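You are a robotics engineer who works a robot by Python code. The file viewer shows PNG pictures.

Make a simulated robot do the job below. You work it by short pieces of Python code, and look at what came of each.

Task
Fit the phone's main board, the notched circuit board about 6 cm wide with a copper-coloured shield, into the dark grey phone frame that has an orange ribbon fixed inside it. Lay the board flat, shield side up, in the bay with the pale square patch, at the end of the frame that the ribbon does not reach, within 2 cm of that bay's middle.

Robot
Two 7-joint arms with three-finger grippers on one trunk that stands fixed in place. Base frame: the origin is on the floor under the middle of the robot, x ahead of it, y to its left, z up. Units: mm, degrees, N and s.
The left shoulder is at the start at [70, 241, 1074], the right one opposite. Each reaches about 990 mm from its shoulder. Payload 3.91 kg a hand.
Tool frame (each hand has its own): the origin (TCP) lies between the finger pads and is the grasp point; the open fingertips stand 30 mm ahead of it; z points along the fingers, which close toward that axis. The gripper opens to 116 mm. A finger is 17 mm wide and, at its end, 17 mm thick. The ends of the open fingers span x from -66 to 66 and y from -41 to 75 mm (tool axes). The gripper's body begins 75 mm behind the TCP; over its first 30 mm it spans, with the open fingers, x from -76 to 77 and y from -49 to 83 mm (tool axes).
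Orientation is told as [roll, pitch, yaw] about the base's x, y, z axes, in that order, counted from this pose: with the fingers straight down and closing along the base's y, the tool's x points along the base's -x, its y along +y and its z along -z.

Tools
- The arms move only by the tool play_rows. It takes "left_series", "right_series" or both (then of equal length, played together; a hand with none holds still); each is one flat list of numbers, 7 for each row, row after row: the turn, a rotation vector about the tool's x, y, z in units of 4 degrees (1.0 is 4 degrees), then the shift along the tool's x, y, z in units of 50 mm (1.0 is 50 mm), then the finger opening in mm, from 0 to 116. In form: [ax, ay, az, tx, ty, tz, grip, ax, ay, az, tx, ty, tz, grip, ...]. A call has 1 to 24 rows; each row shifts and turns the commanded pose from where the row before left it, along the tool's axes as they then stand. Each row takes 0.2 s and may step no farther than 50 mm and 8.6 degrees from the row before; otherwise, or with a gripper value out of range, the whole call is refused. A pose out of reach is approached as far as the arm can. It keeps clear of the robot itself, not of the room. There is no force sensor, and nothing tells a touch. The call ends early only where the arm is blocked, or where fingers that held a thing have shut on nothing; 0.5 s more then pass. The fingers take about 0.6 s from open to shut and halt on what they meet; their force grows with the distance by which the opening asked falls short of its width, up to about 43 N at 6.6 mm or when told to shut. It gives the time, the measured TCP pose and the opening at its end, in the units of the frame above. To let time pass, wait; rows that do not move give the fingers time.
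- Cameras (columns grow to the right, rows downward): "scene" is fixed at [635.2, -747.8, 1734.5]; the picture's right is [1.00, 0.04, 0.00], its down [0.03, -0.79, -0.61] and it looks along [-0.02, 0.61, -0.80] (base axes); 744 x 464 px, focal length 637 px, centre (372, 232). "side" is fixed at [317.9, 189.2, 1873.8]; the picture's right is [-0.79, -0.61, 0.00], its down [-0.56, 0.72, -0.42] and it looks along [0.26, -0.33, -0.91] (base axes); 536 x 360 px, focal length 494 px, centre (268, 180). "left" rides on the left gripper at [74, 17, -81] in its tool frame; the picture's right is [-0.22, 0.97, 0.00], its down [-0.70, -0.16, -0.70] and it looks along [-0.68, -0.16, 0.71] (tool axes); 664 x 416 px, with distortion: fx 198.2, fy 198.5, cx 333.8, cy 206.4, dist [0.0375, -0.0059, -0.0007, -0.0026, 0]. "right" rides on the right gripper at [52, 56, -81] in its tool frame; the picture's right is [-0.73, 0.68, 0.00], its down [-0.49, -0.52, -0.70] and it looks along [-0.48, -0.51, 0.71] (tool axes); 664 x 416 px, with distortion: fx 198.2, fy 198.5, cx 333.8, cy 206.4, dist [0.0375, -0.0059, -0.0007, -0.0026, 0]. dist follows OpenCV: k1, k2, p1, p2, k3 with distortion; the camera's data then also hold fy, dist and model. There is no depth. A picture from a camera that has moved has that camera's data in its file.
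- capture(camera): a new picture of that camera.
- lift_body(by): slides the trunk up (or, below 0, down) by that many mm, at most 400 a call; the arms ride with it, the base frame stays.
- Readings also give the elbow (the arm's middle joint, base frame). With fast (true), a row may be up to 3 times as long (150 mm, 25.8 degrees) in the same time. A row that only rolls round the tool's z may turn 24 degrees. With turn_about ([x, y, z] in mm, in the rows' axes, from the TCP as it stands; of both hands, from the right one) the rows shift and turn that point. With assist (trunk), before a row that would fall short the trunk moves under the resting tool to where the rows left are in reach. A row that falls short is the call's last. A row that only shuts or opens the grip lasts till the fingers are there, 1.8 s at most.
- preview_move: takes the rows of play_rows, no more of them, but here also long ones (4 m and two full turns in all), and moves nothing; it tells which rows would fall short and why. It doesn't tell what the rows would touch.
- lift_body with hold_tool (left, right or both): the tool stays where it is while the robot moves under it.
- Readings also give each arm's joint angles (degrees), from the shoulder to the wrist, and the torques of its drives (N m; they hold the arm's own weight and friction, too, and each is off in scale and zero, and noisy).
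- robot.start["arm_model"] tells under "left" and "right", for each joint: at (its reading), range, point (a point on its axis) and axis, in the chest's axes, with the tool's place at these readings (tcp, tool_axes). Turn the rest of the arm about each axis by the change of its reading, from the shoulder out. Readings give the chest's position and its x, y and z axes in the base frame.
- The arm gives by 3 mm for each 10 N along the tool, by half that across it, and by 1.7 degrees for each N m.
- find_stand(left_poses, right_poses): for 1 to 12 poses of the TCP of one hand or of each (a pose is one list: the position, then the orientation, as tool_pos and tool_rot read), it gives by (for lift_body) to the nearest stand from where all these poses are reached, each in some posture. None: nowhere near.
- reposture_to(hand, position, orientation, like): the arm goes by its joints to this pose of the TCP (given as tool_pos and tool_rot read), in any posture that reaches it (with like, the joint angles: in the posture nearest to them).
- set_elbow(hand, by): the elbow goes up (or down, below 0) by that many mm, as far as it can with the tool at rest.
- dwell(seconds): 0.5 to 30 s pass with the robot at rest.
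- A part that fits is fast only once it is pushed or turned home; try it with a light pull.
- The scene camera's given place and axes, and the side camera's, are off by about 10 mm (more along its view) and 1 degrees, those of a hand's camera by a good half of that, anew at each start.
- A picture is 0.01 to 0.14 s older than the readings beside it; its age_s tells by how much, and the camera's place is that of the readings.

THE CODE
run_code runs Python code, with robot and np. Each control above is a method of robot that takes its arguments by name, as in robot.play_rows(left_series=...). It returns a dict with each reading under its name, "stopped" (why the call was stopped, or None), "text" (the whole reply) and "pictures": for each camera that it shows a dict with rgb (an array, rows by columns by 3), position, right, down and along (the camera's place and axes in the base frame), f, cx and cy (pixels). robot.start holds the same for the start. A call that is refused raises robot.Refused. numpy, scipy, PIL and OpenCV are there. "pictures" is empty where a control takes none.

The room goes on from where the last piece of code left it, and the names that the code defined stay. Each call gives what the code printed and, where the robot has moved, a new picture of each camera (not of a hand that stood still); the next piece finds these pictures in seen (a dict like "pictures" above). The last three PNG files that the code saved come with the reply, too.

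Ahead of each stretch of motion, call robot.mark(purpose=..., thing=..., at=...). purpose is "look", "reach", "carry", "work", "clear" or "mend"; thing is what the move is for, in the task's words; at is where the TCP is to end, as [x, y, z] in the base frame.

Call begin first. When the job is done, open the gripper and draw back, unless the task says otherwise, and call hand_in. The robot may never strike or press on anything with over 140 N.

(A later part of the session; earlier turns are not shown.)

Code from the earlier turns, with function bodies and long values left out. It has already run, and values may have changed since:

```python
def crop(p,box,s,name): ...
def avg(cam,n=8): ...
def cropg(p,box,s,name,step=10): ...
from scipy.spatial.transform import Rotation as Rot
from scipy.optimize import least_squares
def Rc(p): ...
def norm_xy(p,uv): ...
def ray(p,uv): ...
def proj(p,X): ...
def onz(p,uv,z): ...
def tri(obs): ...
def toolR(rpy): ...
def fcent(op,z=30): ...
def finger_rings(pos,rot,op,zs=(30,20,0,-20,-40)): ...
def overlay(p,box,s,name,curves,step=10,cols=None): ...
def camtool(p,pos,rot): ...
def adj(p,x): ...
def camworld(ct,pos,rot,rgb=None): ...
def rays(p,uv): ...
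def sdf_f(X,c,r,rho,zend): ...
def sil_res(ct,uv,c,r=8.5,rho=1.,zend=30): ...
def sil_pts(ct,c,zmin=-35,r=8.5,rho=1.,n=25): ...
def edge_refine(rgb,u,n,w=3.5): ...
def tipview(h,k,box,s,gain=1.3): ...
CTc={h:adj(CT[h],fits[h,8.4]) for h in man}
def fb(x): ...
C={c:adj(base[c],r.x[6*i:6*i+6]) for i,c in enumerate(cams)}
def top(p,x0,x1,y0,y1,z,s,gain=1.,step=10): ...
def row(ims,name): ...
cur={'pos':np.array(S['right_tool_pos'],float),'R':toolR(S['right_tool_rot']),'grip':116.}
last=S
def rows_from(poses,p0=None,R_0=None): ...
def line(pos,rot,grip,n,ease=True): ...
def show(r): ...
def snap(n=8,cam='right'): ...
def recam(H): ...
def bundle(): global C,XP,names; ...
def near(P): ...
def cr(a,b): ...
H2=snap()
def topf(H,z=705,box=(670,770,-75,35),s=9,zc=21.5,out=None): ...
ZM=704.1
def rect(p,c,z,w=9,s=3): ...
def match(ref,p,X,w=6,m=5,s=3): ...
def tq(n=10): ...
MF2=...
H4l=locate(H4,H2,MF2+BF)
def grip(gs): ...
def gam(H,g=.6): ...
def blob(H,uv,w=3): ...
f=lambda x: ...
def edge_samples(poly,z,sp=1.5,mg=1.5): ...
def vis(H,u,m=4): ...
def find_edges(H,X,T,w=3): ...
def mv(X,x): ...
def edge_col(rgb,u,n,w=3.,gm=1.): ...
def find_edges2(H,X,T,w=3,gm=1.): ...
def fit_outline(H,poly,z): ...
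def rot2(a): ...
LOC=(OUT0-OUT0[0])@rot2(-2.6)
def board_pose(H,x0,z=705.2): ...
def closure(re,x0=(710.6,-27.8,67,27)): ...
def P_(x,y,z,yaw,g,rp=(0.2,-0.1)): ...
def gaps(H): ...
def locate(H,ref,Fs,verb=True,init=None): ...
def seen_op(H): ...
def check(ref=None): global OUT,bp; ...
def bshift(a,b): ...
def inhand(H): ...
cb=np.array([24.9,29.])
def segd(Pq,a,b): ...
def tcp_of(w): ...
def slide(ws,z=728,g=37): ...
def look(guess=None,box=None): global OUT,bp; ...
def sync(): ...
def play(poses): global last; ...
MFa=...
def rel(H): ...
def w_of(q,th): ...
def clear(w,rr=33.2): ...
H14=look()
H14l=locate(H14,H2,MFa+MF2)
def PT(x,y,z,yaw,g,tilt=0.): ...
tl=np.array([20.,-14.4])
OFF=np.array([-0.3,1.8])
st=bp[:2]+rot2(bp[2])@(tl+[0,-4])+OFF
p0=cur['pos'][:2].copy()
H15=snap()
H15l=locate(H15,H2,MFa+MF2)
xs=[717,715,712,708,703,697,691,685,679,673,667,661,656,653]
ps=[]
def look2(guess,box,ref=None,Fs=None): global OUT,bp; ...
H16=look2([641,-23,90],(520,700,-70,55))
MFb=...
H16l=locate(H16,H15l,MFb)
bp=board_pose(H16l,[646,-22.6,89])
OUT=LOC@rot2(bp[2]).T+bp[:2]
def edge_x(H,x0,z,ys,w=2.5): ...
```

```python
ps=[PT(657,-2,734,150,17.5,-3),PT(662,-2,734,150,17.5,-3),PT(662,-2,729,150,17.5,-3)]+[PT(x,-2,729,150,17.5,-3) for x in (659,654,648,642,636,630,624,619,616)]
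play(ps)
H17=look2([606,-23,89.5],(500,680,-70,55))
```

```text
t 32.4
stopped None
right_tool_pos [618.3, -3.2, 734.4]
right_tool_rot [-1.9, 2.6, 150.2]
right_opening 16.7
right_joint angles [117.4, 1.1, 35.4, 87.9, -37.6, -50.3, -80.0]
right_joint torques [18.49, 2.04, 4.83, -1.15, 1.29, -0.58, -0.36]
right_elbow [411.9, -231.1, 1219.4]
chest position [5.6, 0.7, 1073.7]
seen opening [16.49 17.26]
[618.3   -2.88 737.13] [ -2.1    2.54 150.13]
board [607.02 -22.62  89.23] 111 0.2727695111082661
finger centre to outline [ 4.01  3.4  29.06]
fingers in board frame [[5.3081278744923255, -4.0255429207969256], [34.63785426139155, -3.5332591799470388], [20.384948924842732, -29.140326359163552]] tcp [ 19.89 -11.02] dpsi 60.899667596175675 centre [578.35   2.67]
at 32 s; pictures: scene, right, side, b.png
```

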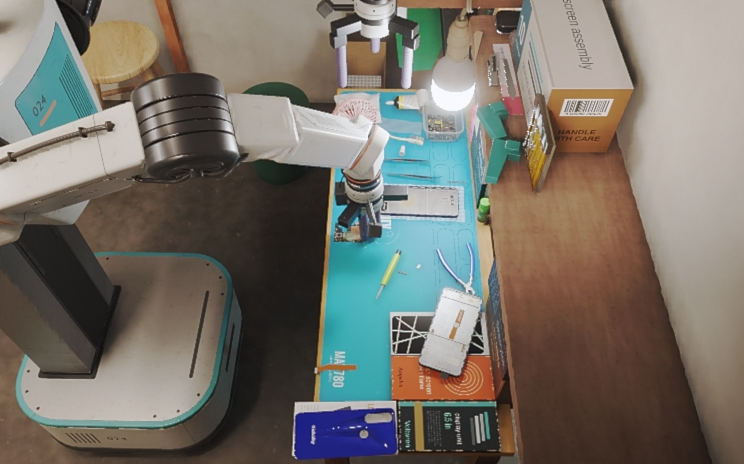

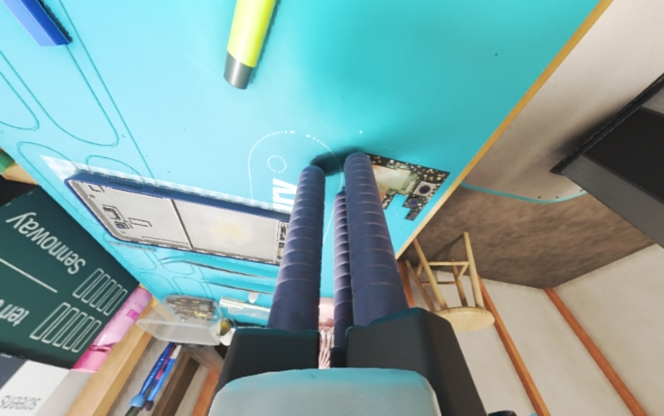

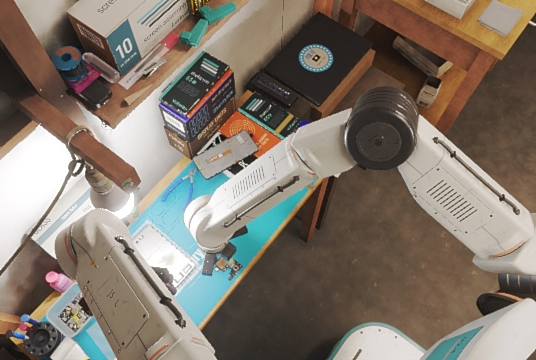

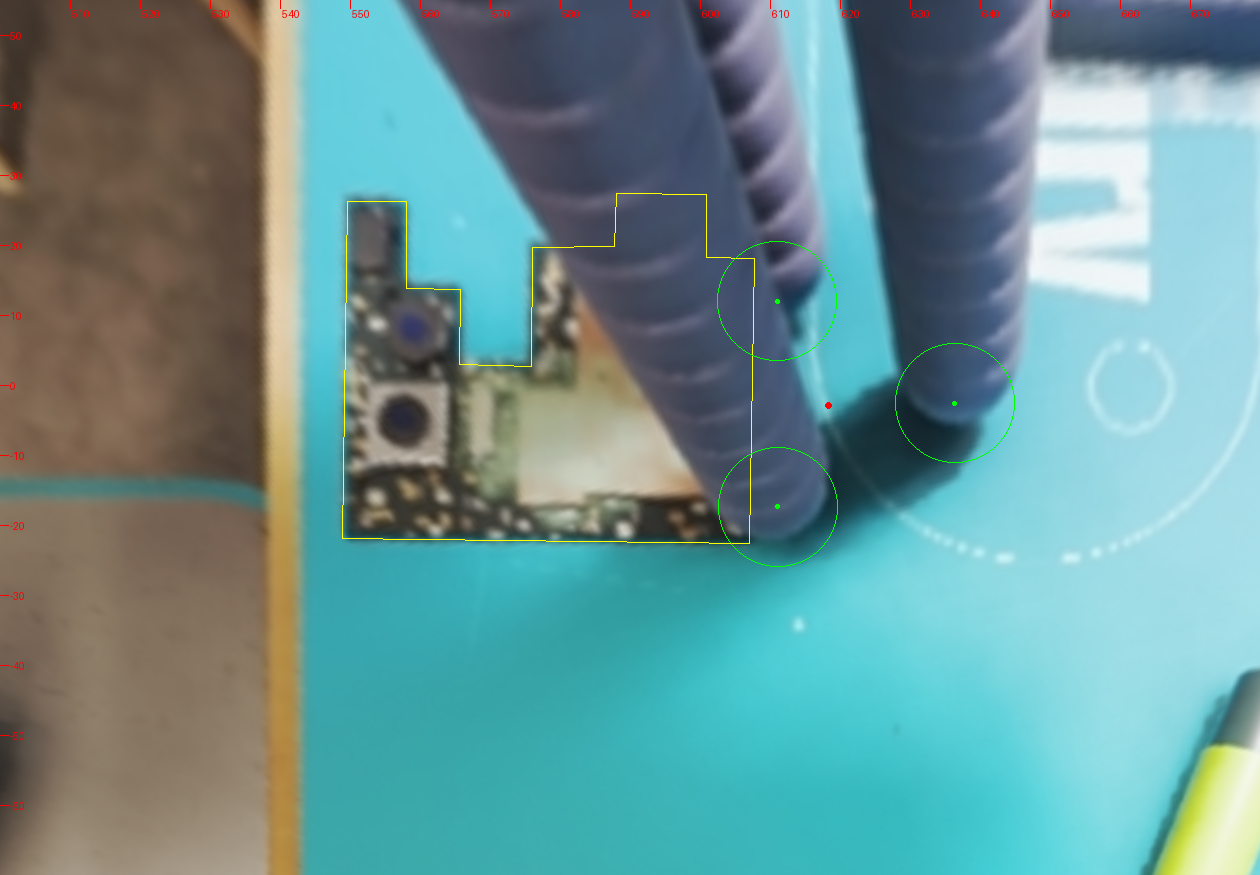

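```python
play([PT(x,-2,729,150,17.5,-3) for x in (613,608,603,598,593,589.5,587)])
H18=look2([578.5,-22.6,89.3],(480,660,-70,55))
print('mat',edge_x(H18,542.5,704.1,[-60,-50,-40,-30,35,45])[:,0]); print('table',edge_x(H18,535.3,701.3,[-60,-50,-40,-30,35,45])[:,0])
```

```text
t 34.1
stopped None
right_tool_pos [590.6, -3.6, 735.3]
right_tool_rot [-1.9, 2.6, 150.2]
right_opening 16.7
right_joint angles [120.3, 0.5, 34.5, 93.9, -39.3, -46.6, -77.4]
right_joint torques [17.66, 1.47, 5.31, -0.36, 1.54, -0.41, -0.3]
right_elbow [405.4, -223.4, 1235.4]
chest position [5.6, 0.5, 1073.7]
seen opening [16.63 17.01]
[589.97  -2.71 737.37] [ -2.05   2.68 150.04]
board [580.63 -23.01  88.31] 78 0.8539344868958008
finger centre to outline [ 1.98  0.96 26.77]
fingers in board frame [[5.8694688590699675, -1.9984672462488053], [35.142007150026515, -1.0860506925689013], [21.28333180591533, -26.850986571799023]] tcp [20.56 -8.73] dpsi 61.724681397446815 centre [552.38   2.73]
mat [542.94 542.91 542.94 543.03]
table [535.76 535.73 535.69 535.78 535.47]
at 34 s; pictures: scene, right, side, b.png
```

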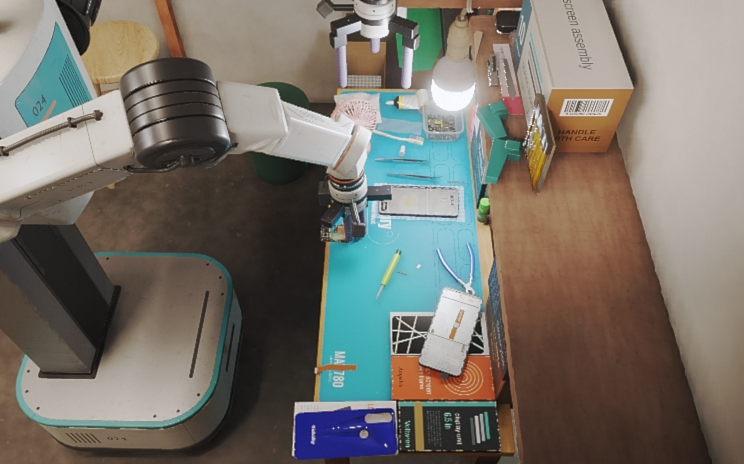

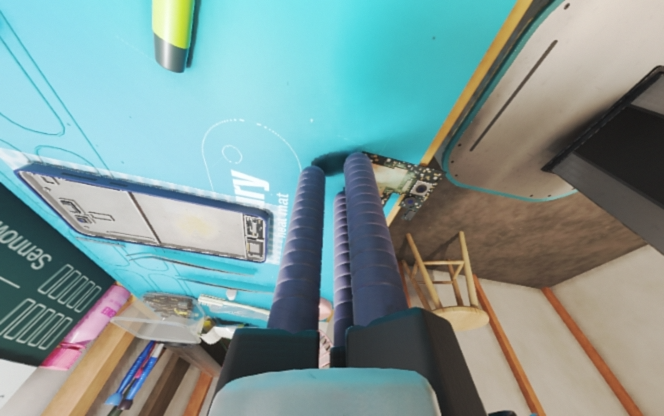

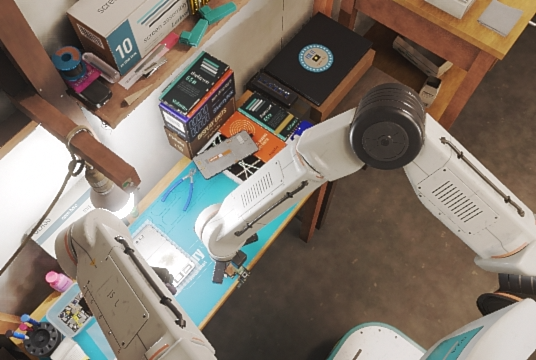

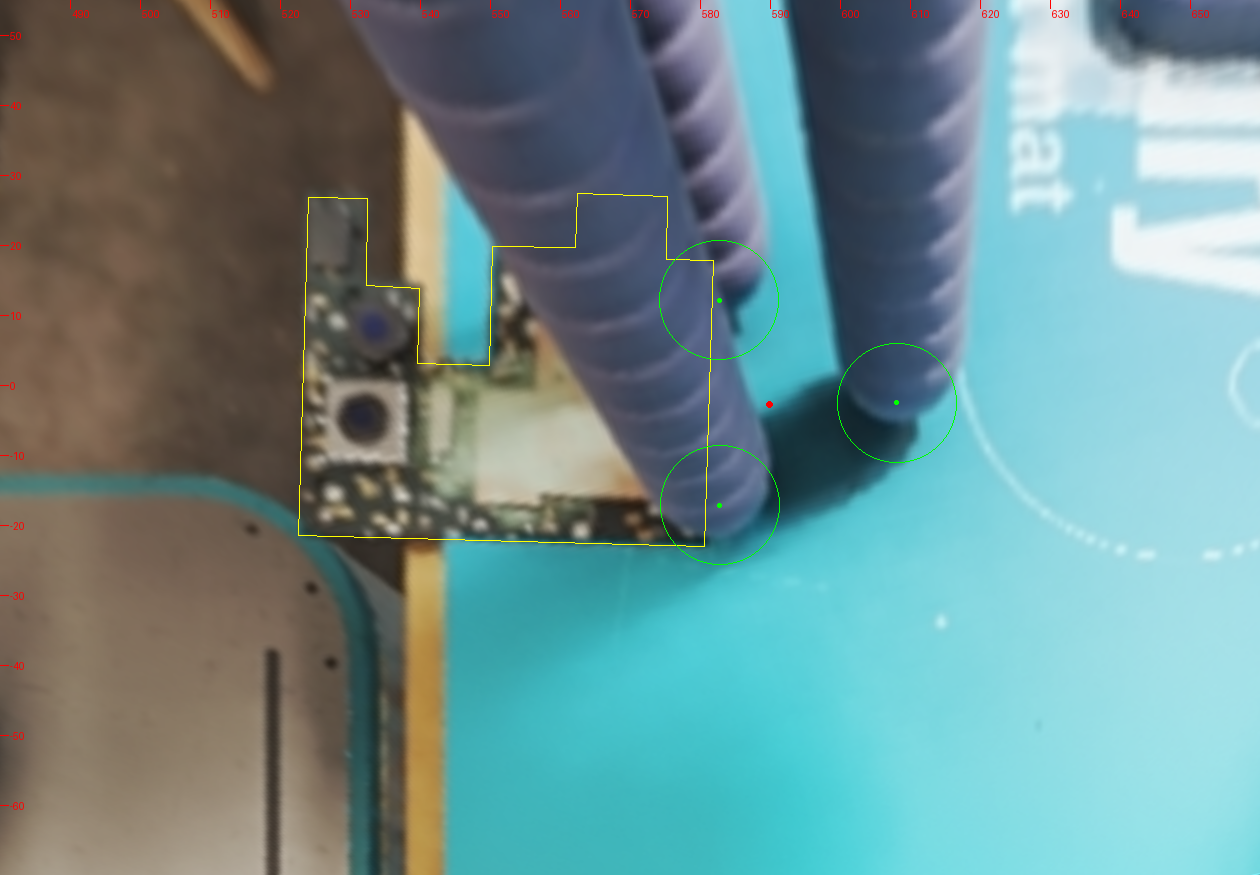

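```python
play([PT(590,-2,735,150,17.5,-3),PT(597,-2,735,150,17.5,-3),PT(597,-2,729.5,150,17.5,-3),PT(594,-2,729.5,150,17.5,-3),PT(591,-2,729.5,150,17.5,-3),PT(589,-2,729.5,150,17.5,-3)])
if not last['stopped']:
    robot.mark(purpose='reach',thing='main board',at=[505,2,729])
    s=[0,0,.06,.18,.31,.44,.57,.70,.83,.94,1]; zs=[736,746,752,754,754,754,754,753,751,747,743]
    play([PT(591+(506-591)*t,-2+5*t,z,150-61*t,17.5+(68-17.5)*min(1,t*1.3),-3*(1-t)) for t,z in zip(s,zs)])
    H19=look2([577.3,-22.6,89],(460,640,-65,60))
```

```text
t 35.7
stopped None
right_tool_pos [590.2, -2.8, 732.3]
right_tool_rot [-1.7, 2.4, 150.2]
right_opening 16.7
right_joint angles [119.9, 0.5, 34.4, 93.4, -39.0, -46.9, -77.8]
right_joint torques [19.95, 2.62, 5.66, -2.47, 1.12, -0.07, -0.29]
right_elbow [403.3, -224.1, 1232.9]
chest position [5.7, 0.5, 1073.7]
t 38.4
stopped None
right_tool_pos [504.6, 1.5, 744.5]
right_tool_rot [0.2, -0.3, 89.1]
right_opening 67.7
right_joint angles [133.5, -11.4, 27.0, 107.1, -16.6, -33.3, -31.6]
right_joint torques [19.98, 6.72, 2.87, -6.06, 0.58, -0.09, -0.36]
right_elbow [349.6, -151.3, 1301.2]
chest position [5.5, 0.6, 1073.7]
seen opening [67.45 67.78]
[504.53   0.24 746.07] [-0.  -0.2 89.1]
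board [575.16 -23.77  89.2 ] 155 0.6032636002557432
finger centre to outline [55.21 11.5  13.46]
fingers in board frame [[23.180364343597482, 113.25537283579938], [59.70457253926697, 49.728528601105424], [-13.573079175432257, 49.86085516259889]] tcp [23.03 70.95] dpsi -0.10346599641627563 centre [546.5    1.53]
at 38 s; pictures: scene, right, side, b.png
```

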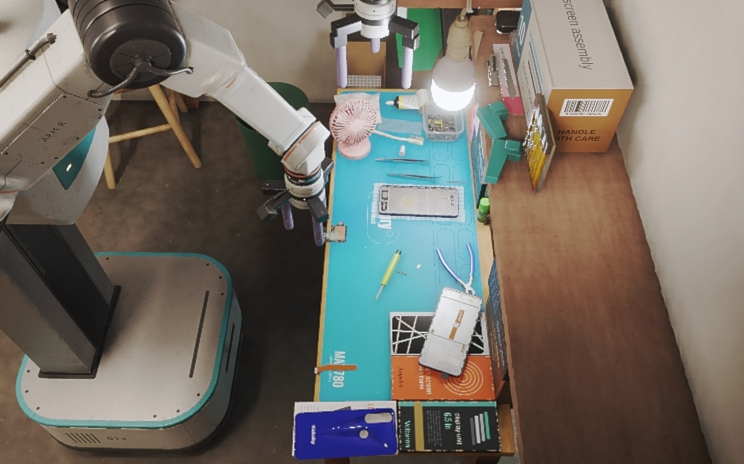

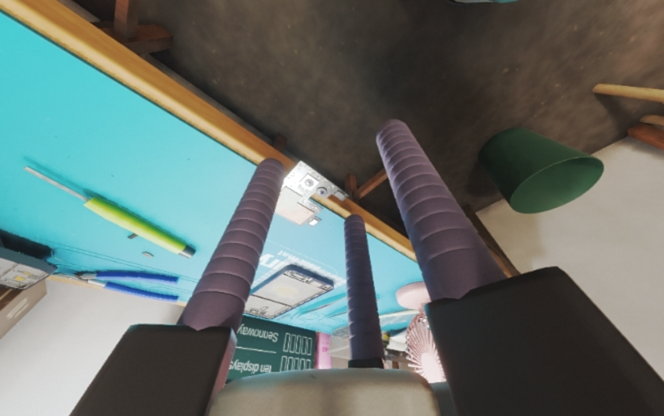

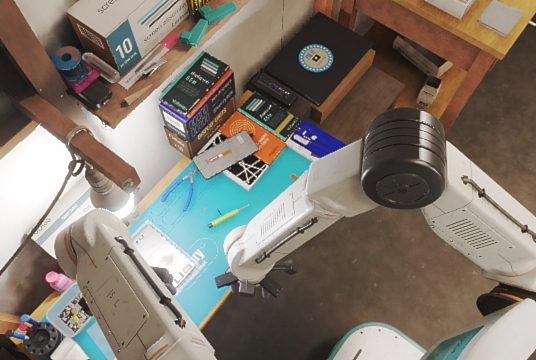

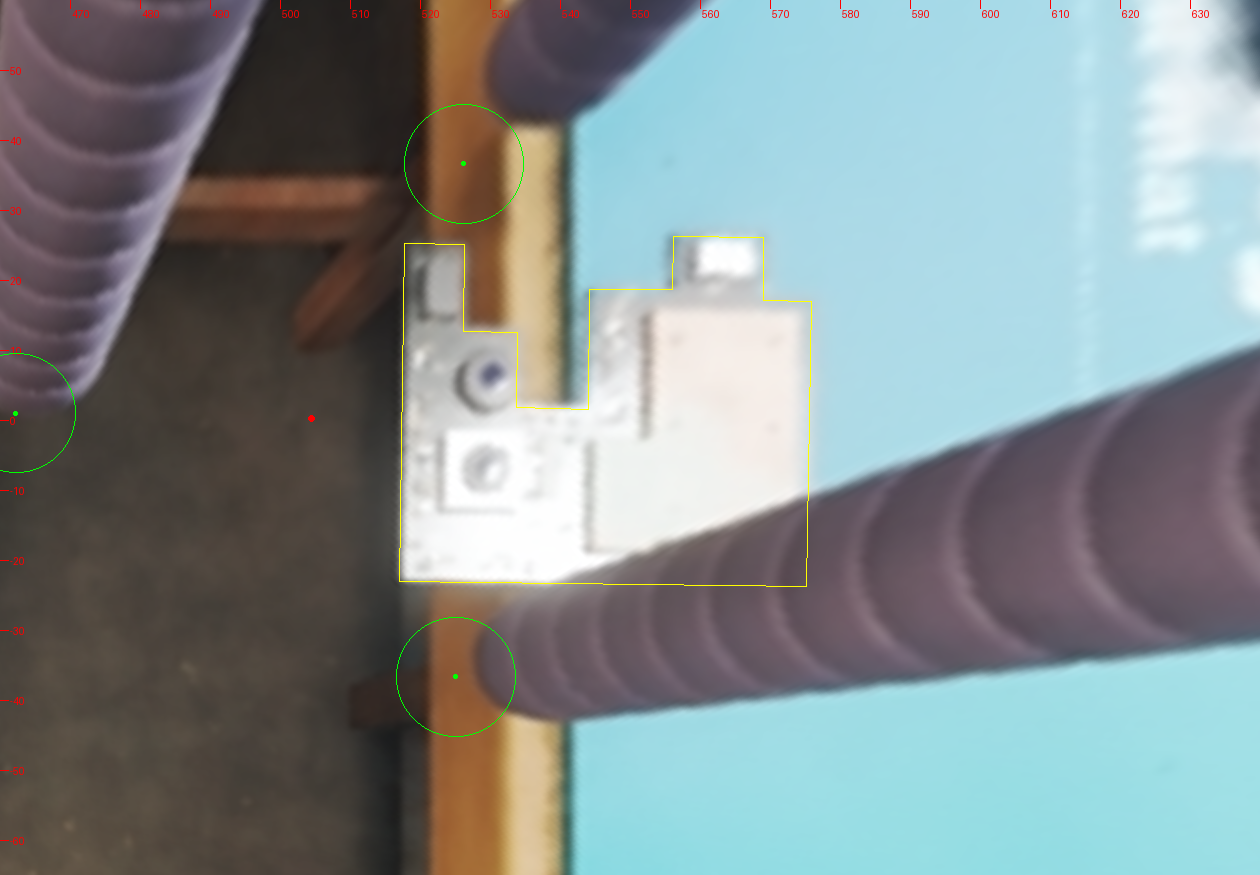

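```python
MFc=[np.array([x,y,ZM]) for x,y in [(629,-49),(556,38),(661,0),(650,17),(640,18),(631,28),(655,32),(702.5,-69),(722.6,-134),(625,45),(600,-15)]]+[np.array([718.6,-78,705.3]),np.array([693,-95.3,705.6])]
for X in MFc:
    for ref in (H18,H2,C['H1']):
        u,c=match(ref,H19,X); print(round(float(c),2),None if u is None else (onz(H19,u,X[2])-X)[:2],end=' | ')
    print(X)
print('mat',edge_x(H19,541.5,704.1,[-90,-80,-70,-60,-50,35])[:,0]); print('table',edge_x(H19,534.5,701.3,[-90,-80,-70,-60,-50,35])[:,0])
# 6-DOF fit of the board in the tool frame
def board6(H,Rb,tb,n=3,verb=True):
    X,T,I=edge_samples(LOCo,0,1.,1.5); Ht=dict(CTc['right'],rgb=H['rgb'],op=H['op'])
    for it in range(n):
        e,nn,ok=find_edges2(Ht,X@Rb.T+tb,T@Rb.T); c=np.r_[cb,0]
        def mk(x): R=Rb@Rot.from_rotvec(np.radians(x[3:])).as_matrix(); return R,tb+Rb@c-R@c+x[:3]
        def f(x): R,t=mk(x); return ((proj(Ht,X@R.T+t)-e)*nn).sum(1)[ok]
        r=least_squares(f,np.zeros(6),loss='cauchy',f_scale=.3); Rb,tb=mk(r.x)
    if verb: print('fit',ok.sum(),np.median(abs(r.fun)))
    return Rb,tb
Nn=np.array([(b-a)/np.linalg.norm(b-a) for a,b in zip(LOC,np.roll(LOC,-1,0))]); Nn=np.c_[Nn[:,1],-Nn[:,0]]
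oo=np.array([.4,.1,.3,-.15,0,0,.3,.15,.5,.55,.1,-.2,-.15,.3]); LOCo=LOC+Nn*oo[:,None]+np.roll(Nn*oo[:,None],1,0)
def to_tool(H,bp,z=705.2):
    R=toolR(H['tr']); return R.T@Rot.from_euler('z',bp[2],degrees=True).as_matrix(),R.T@(np.r_[bp[:2],z]-H['tp'])
def fing_in_board(H,Rb,tb): print('finger centres in board frame',((fcent(H['op'],21.5)-tb)@Rb).round(1).tolist(),'tool z',(Rb.T@[0,0,1]))
Rb,tb=board6(H19,*to_tool(H19,bp)); fing_in_board(H19,Rb,tb)
fing_in_board(H4l,*board6(H4l,*to_tool(H4l,[689,-47.3,-2.6])))
```

```text
0.55 [-0.39 -1.33] | 0.2 [ 4.71 -3.62] | 0.24 [-0.94 -1.01] | [629.  -49.  704.1]
0.0 None | 0.26 [-1.24 -1.34] | 0.73 [ 0.43 -0.53] | [556.   38.  704.1]
0.19 [-1.98  0.77] | 0.21 [-1.81  1.26] | 0.57 [-1.2   4.24] | [661.    0.  704.1]
0.57 [-1.18 -1.19] | 0.59 [-1.32 -0.65] | 0.0 None | [650.   17.  704.1]
0.37 [-0.54  0.46] | 0.38 [-0.04  0.33] | 0.29 [-0.88  3.19] | [640.   18.  704.1]
0.87 [-0.12 -1.26] | 0.83 [ 0.4  -0.88] | 0.84 [-0.02 -0.62] | [631.   28.  704.1]
0.92 [-0.04 -1.39] | 0.91 [ 0.08 -1.06] | 0.38 [-3.03  1.79] | [655.   32.  704.1]
0.0 None | 0.27 [-3.03  3.03] | 0.0 None | [702.5 -69.  704.1]
0.0 None | 0.0 None | 0.46 [-1.    0.32] | [ 722.6 -134.   704.1]
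0.74 [ 0.18 -1.3 ] | 0.81 [ 0.64 -1.02] | 0.83 [ 0.08 -0.73] | [625.   45.  704.1]
0.0 None | 0.0 None | 0.19 [-1.95  0.83] | [600.  -15.  704.1]
0.0 None | 0.38 [-0.33  0.79] | 0.44 [0.05 0.07] | [718.6 -78.  705.3]
0.0 None | 0.0 None | 0.93 [-0.67 -0.4 ] | [693.  -95.3 705.6]
mat [542.7  542.76 542.73 542.78 542.74 542.66]
table [535.15 535.25 535.13 535.07 535.01 535.18]
fit 151 0.17221649750550252
finger centres in board frame [[22.8, 114.1, 20.3], [59.1, 50.5, 20.5], [-14.1, 50.8, 20.8]] tool z [-0.   -0.01 -1.  ]
fit 154 0.10327315659854161
finger centres in board frame [[-12.2, 22.4, 7.6], [44.1, 69.1, 8.4], [56.4, -3.1, 8.2]] tool z [ 0.01  0.   -1.  ]
at 38 s; pictures: none, as the robot has not moved
```

```python
play([PT(505.2,4.2,z,89.1,68) for z in (739,733,727,723.8)])
H20=look2(bp,(460,640,-65,60)); Rb,tb=board6(H20,*to_tool(H20,bp)); fing_in_board(H20,Rb,tb)
cropg(H20,(240,110,440,260),6,'a.png')
```

```text
t 39.5
stopped None
right_tool_pos [505.1, 2.0, 726.1]
right_tool_rot [0.3, -0.2, 89.3]
right_opening 67.7
right_joint angles [131.1, -12.7, 26.0, 106.0, -17.4, -31.5, -31.7]
right_joint torques [20.9, 6.53, 2.42, -5.95, 0.43, 0.11, -0.37]
right_elbow [356.3, -147.3, 1288.5]
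chest position [5.6, 0.8, 1073.7]
seen opening [67.45 67.75]
[504.49   3.63 727.46] [ 0.13 -0.21 89.17]
board [574.67 -23.16  89.29] 123 0.781196066548156
finger centre to outline [54.81 14.38 10.57]
fingers in board frame [[26.07228316378634, 112.86182064350933], [62.579734784552834, 49.3366135346016], [-10.68794445509587, 49.483141401222575]] tcp [25.91 70.51] dpsi -0.11458554758155515 centre [545.98   2.1 ]
fit 127 0.15715927502452606
finger centres in board frame [[25.3, 114.7, 3.1], [61.3, 50.9, 2.5], [-11.9, 51.6, 4.1]] tool z [-0.02 -0.   -1.  ]
at 39 s; pictures: scene, right, side, b.png, a.png
```

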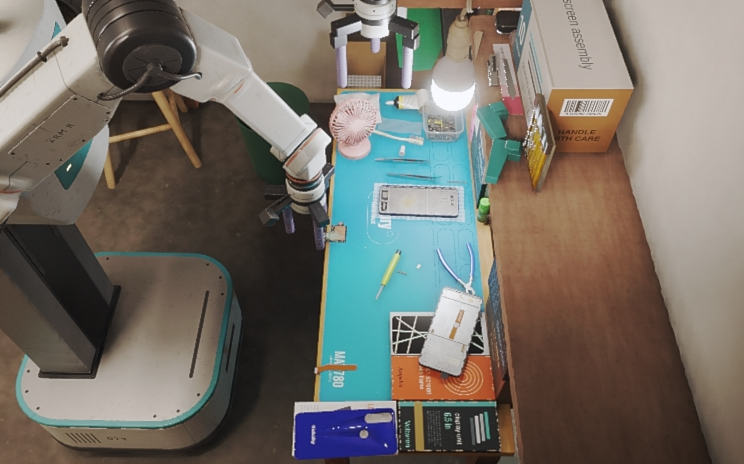

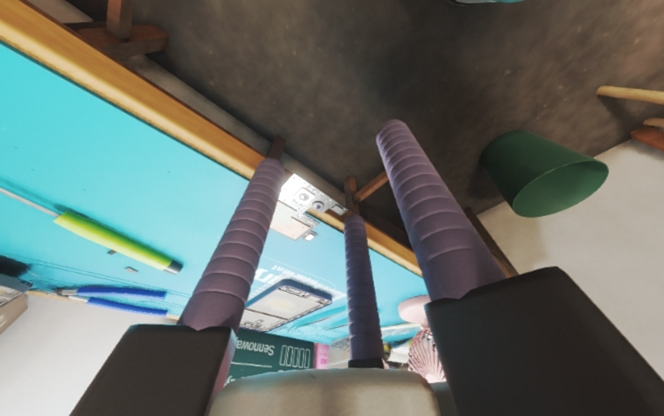

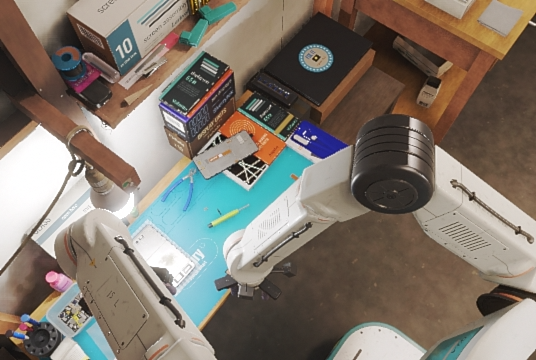

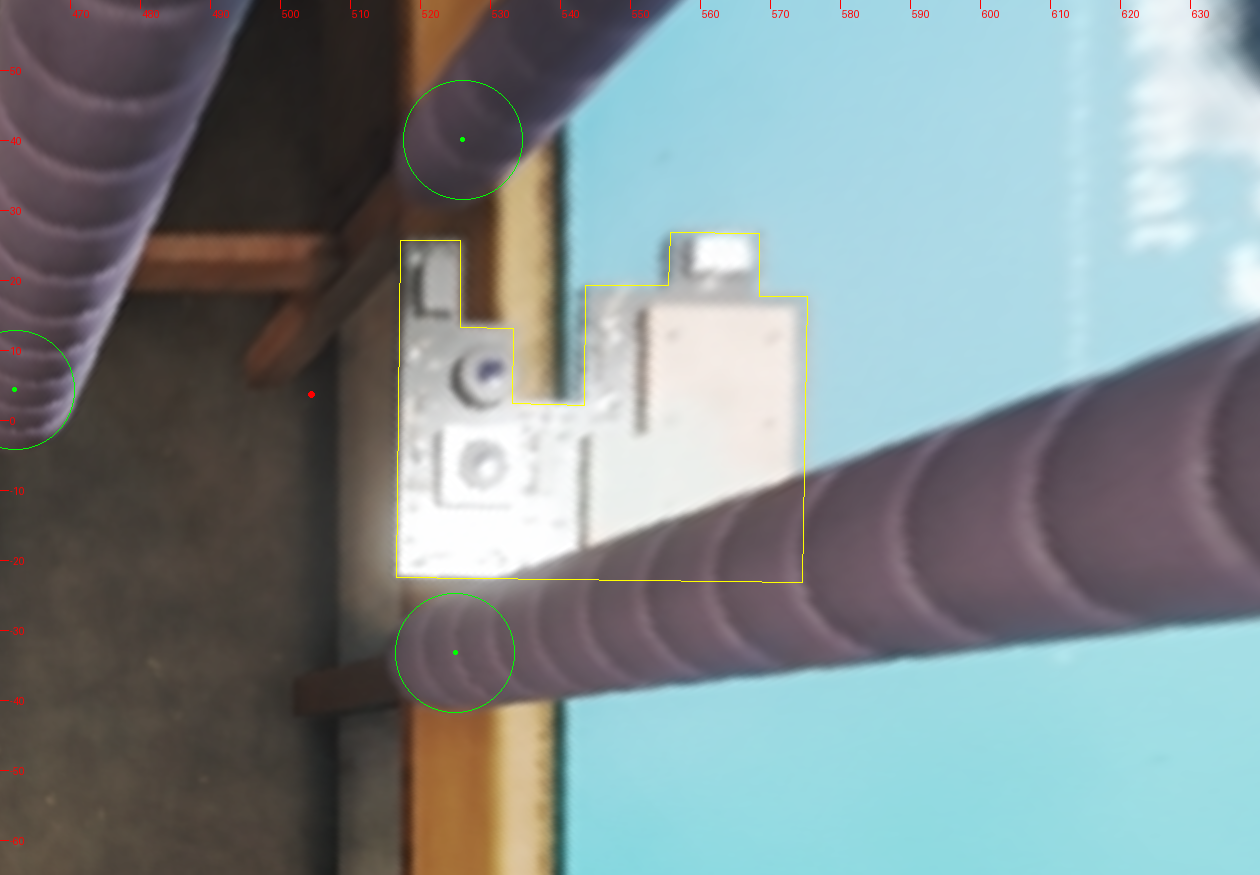

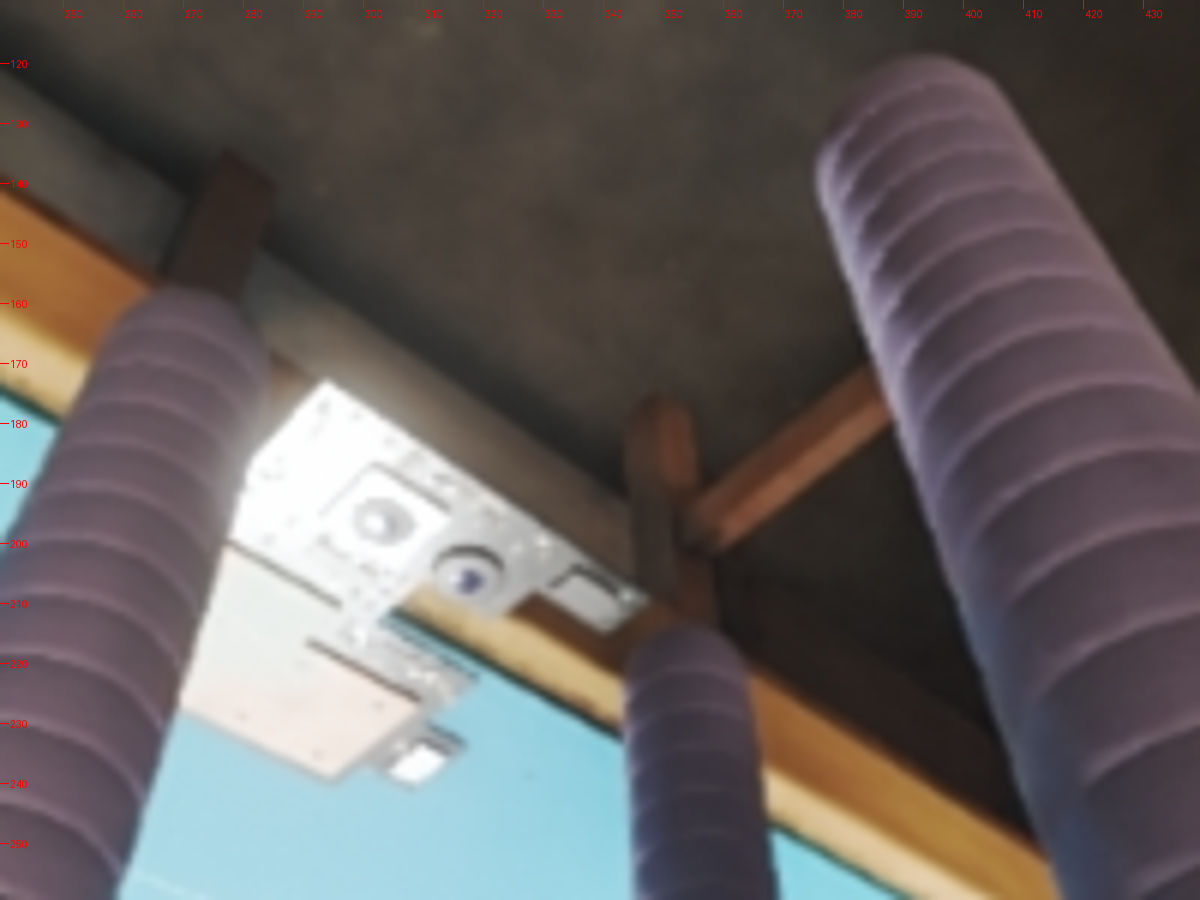

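```python
play([PT(505,3.0,722.4,89.1,g) for g in (68,64.5,61,58,55)])
H21=snap(); H21['op']=seen_op(H21); print(H21['tp'],H21['tr']); Rb,tb=board6(H21,Rb,tb); fing_in_board(H21,Rb,tb)
cropg(H21,(240,110,440,260),6,'a.png')
```

```text
t 40.9
stopped None
right_tool_pos [505.1, 1.6, 723.5]
right_tool_rot [-0.1, -0.1, 89.2]
right_opening 56.7
right_joint angles [131.1, -13.0, 25.7, 106.2, -17.8, -30.9, -31.7]
right_joint torques [21.44, 7.64, 2.39, -5.53, 0.49, 0.03, -0.4]
right_elbow [361.1, -144.7, 1287.7]
chest position [5.5, 0.8, 1073.7]
seen opening [56.56 57.03]
[505.26   2.45 725.05] [-0.18  0.02 89.23]
fit 95 0.163181595910719
finger centres in board frame [[20.6, 113.5, 9.7], [54.4, 59.2, 7.7], [-9.5, 57.2, 6.7]] tool z [ 0.01  0.05 -1.  ]
at 41 s; pictures: scene, right, side, a.png
```

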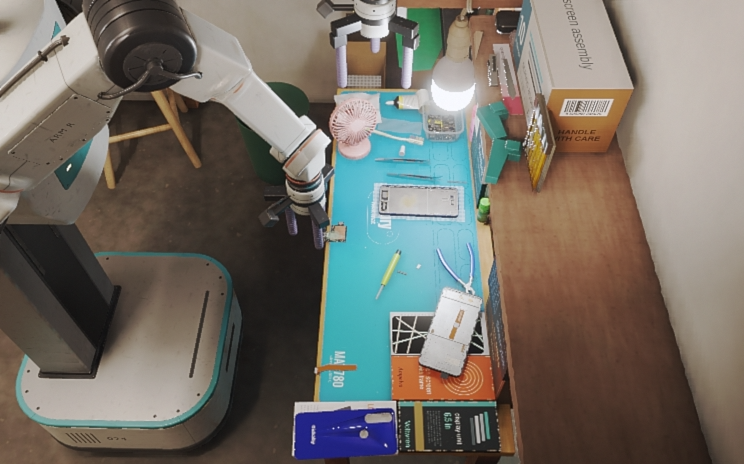

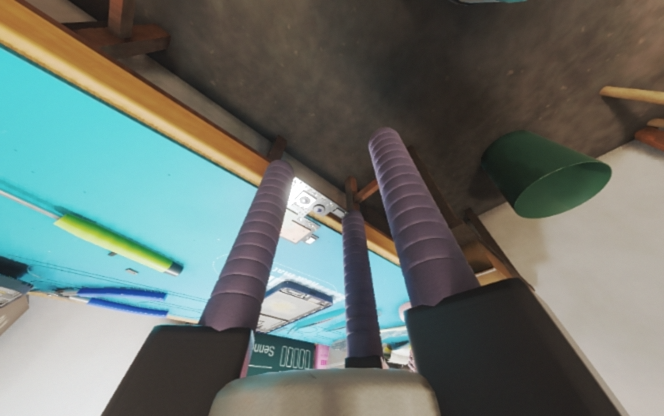

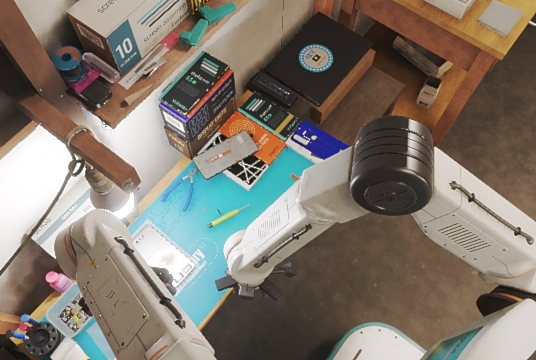

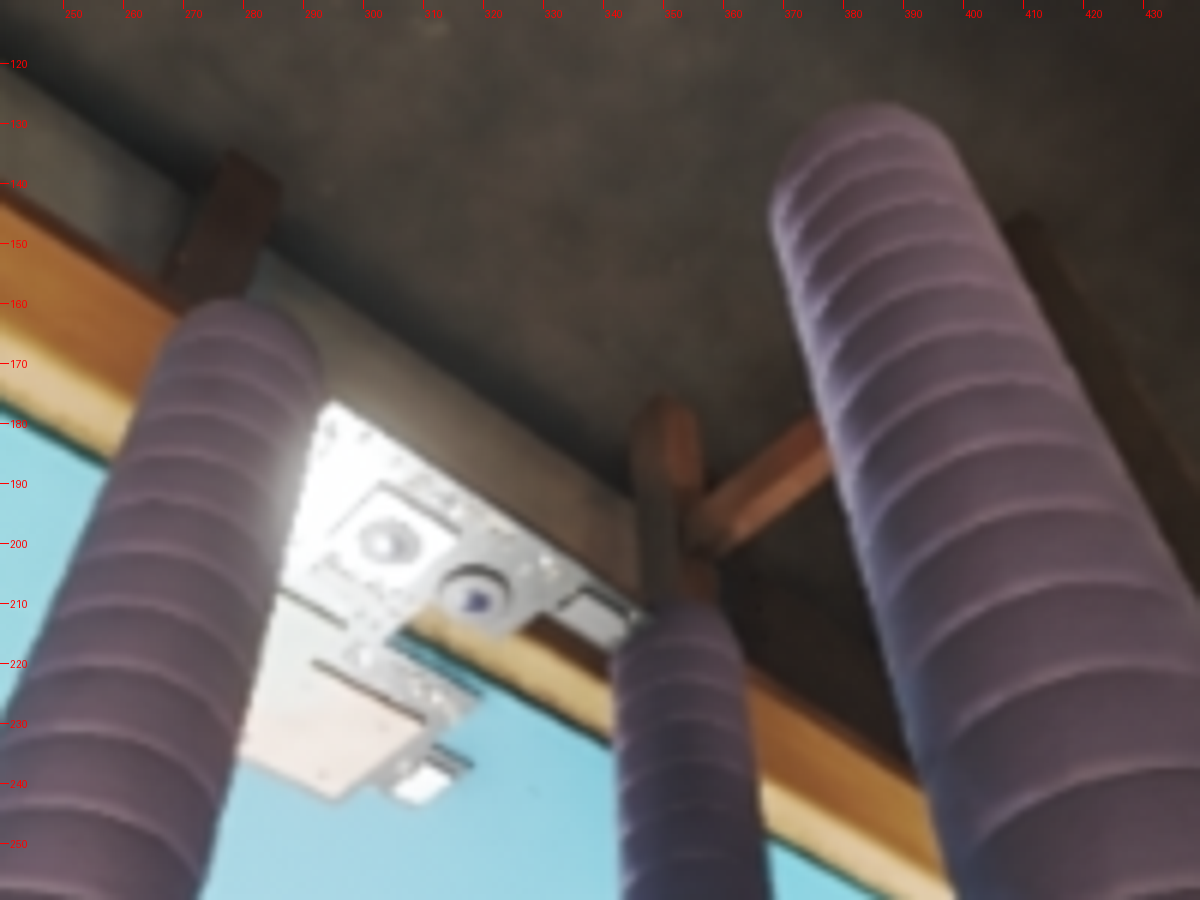

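```python
bp=board_pose(H21,bp); OUT=LOC@rot2(bp[2]).T+bp[:2]; rel(H21)
Rb,tb=board6(H21,*to_tool(H21,bp)); fing_in_board(H21,Rb,tb)
row([topf(H,705.2,(495,600,-50,55),8,out=OUT) for H in (H20,H21)],'b.png')
Sc2=snap(8,'scene'); cropg(Sc2,(300,205,360,260),14,'a.png')
```

```text
board [575.75 -23.08  88.51] 97 0.5615435836304621
fingers in board frame [[23.210333112405888, 107.95312551037998], [55.85781186194953, 53.01073976792214], [-8.047636534854902, 52.20858553834138]] tcp [23.68 71.13] dpsi 0.7191505492256312 centre [547.41   2.57]
fit 105 0.1310583603617931
finger centres in board frame [[18.9, 113.8, 10.4], [51.1, 58.7, 7.1], [-12.8, 58.3, 8.4]] tool z [-0.02  0.05 -1.  ]
at 41 s; pictures: b.png, a.png
```

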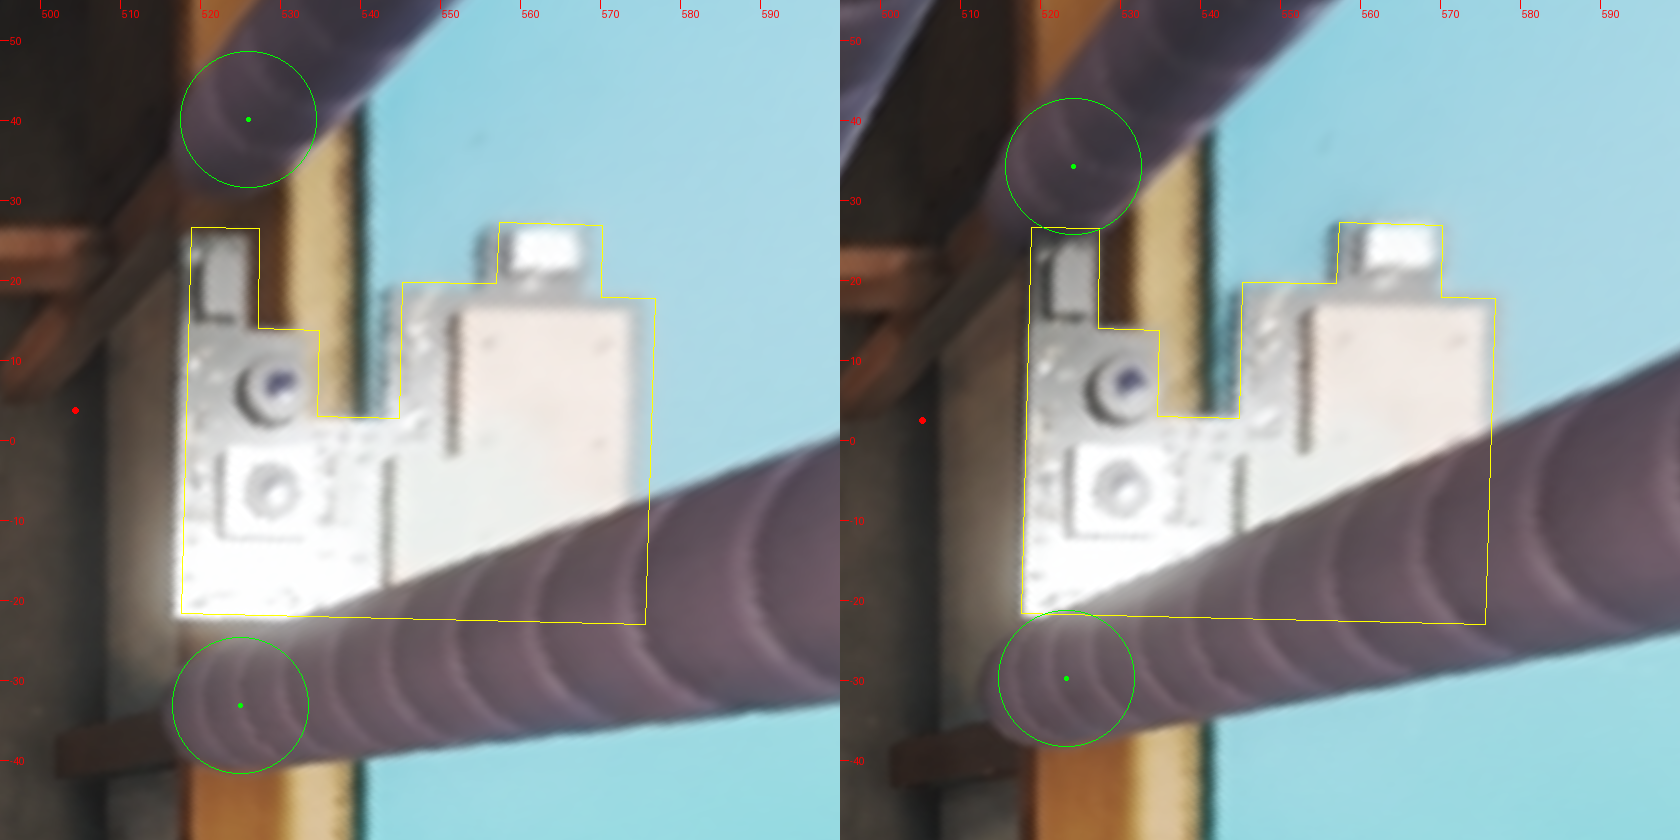

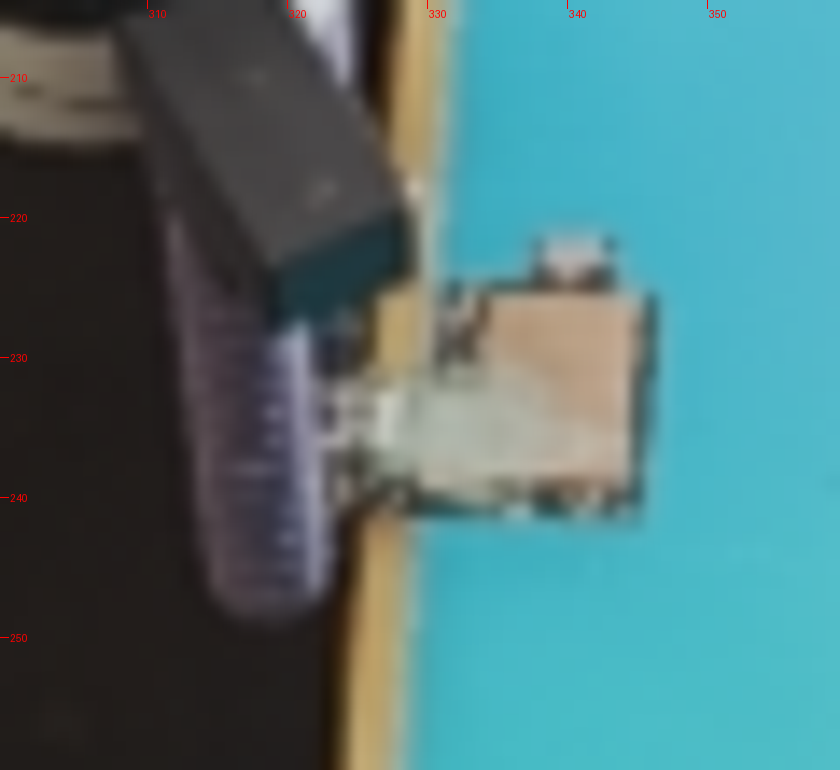

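```python
Rb0,tb0=to_tool(H21,bp)
robot.mark(purpose='carry',thing='main board',at=[716,-257,757])
play([PT(505,3,722.4,89.1,52),PT(505,3,724.5,89.1,52),PT(505.5,3,729,89.1,52),PT(508,2.5,734,89.1,52),PT(514,1,739,89.1,52),PT(521,-2,743,89.1,52),PT(525,-4,745,89.1,52)])
H22=snap(); H22['op']=seen_op(H22); print(H22['tp'],H22['tr'])
def ovb(H,name,Rb=Rb0,tb=tb0,box=(240,110,440,260),s=6):
    X=np.c_[np.r_[LOCo,LOCo[:1]],np.zeros(15)]@Rb.T+tb; overlay(dict(CTc['right'],rgb=H['rgb']),box,s,name,[X])
ovb(H22,'a.png')
Sc2=snap(8,'scene'); cropg(Sc2,(305,195,375,260),12,'b.png')
```

```text
t 47.6
stopped None
right_tool_pos [523.2, -3.1, 747.9]
right_tool_rot [0.1, -0.1, 89.2]
right_opening 56.3
right_joint angles [131.7, -9.3, 27.0, 104.2, -18.5, -36.3, -30.7]
right_joint torques [21.18, 6.21, 3.13, -6.09, 0.42, 0.11, -0.33]
right_elbow [360.2, -164.7, 1295.2]
chest position [5.6, 0.7, 1073.7]
seen opening [56.22 56.7 ]
[524.79  -3.4  748.69] [ 0.04 -0.05 89.07]
at 48 s; pictures: scene, right, side, a.png, b.png
```

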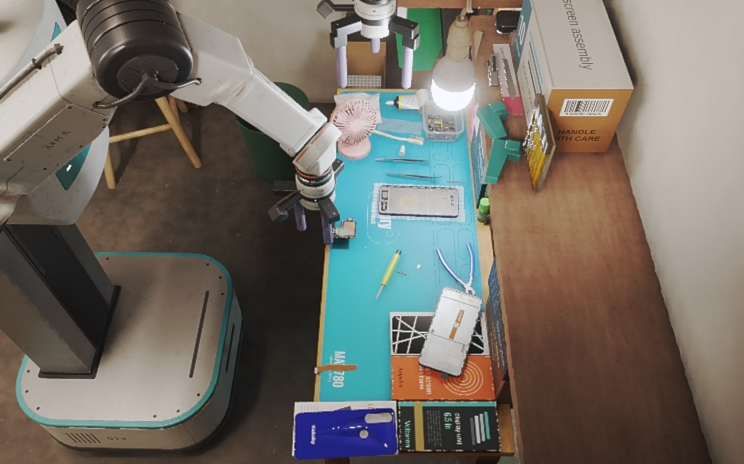

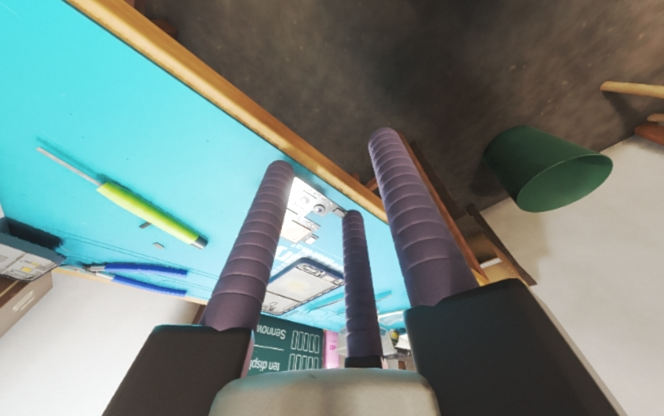

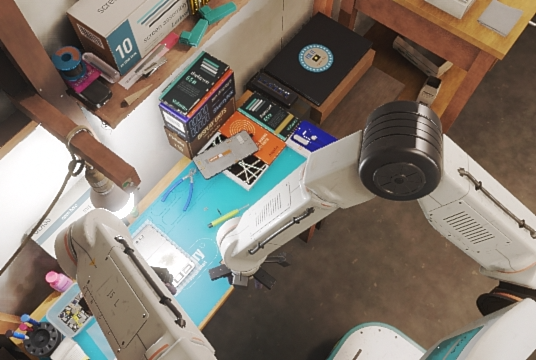

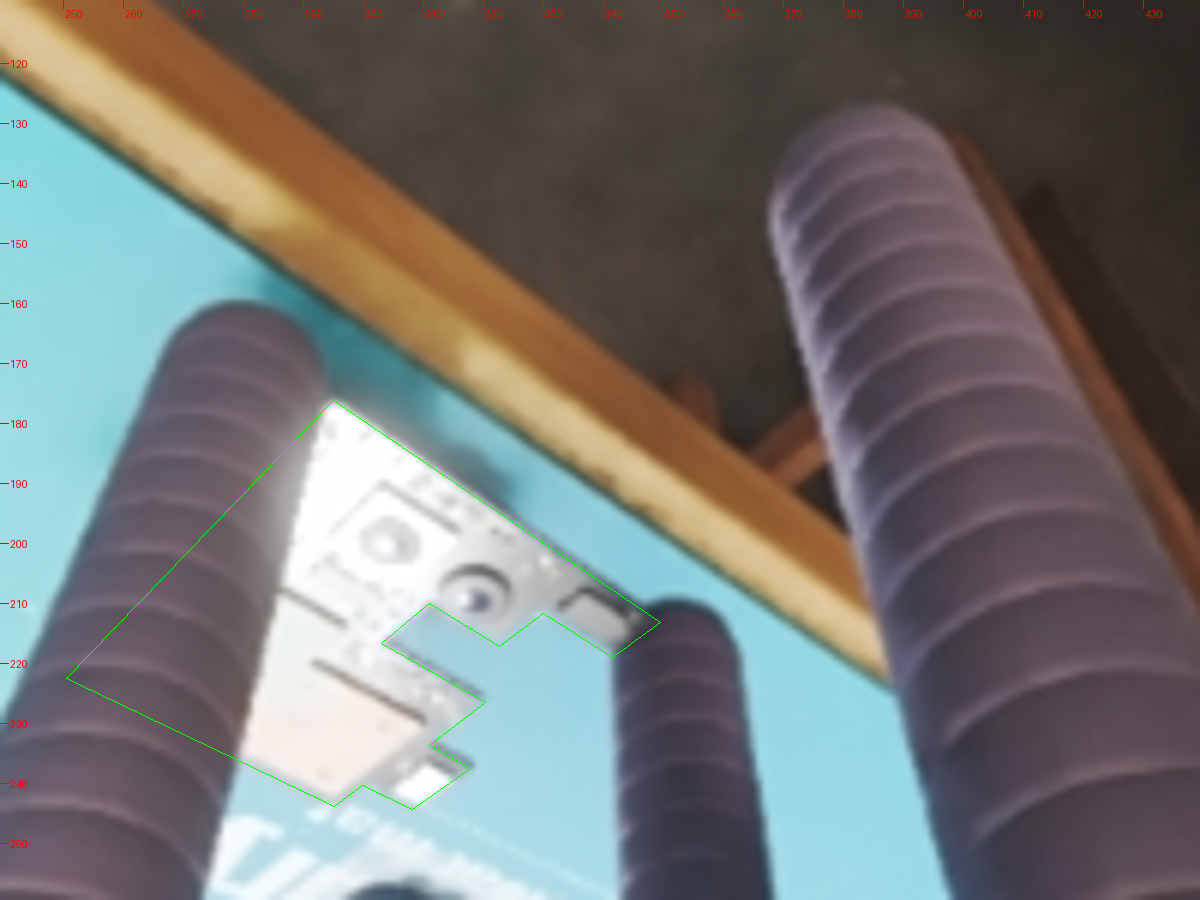

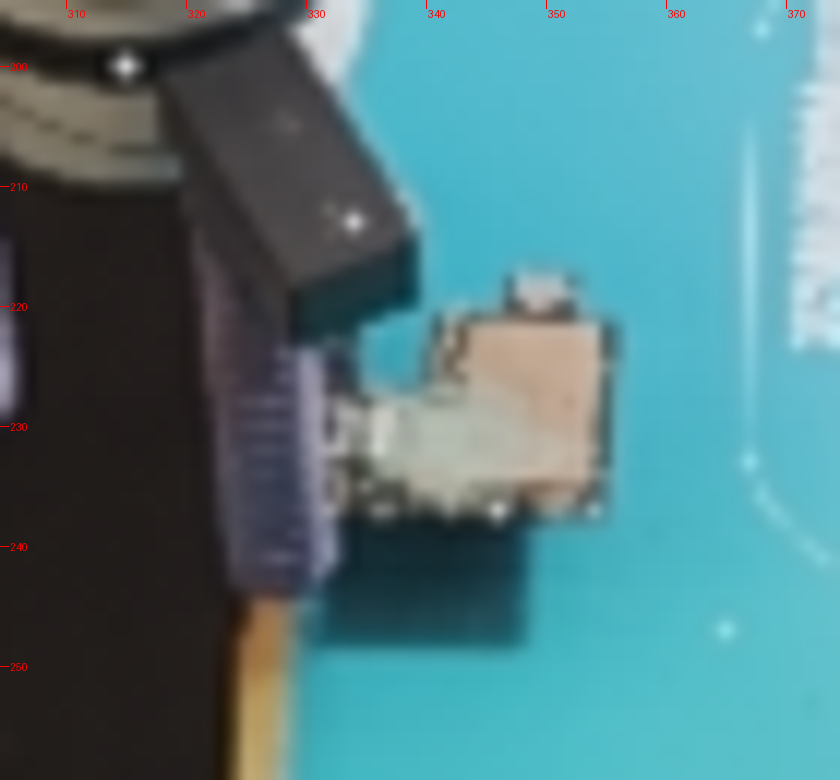

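```python
s=np.cumsum([1,2,3,4,4,4,4,4,3,2,1.]); s/=s[-1]
play([PT(525+(668-525)*t,-4+(-186+4)*t,745+(770-745)*min(1,(t*2.2)**.7),89.1+(76-89.1)*t,52) for t in s])
H23=snap(5); print(H23['tp'],H23['tr'])
ovb(H23,'a.png',box=(130,130,400,290),s=5)
top(H23,690,850,-330,-170,722,6).save('b.png')
```

```text
t 50.2
stopped None
right_tool_pos [667.9, -188.0, 770.7]
right_tool_rot [0.4, 0.0, 76.3]
right_opening 56.3
right_joint angles [124.8, 9.1, 17.1, 85.8, -14.2, -51.9, -39.3]
right_joint torques [27.26, 0.94, 3.92, -7.91, 0.41, 0.01, -0.39]
right_elbow [388.3, -290.4, 1259.4]
chest position [5.9, -0.3, 1073.2]
[ 668.32 -188.    772.27] [ 0.21  0.03 76.27]
at 50 s; pictures: scene, right, side, a.png, b.png
```

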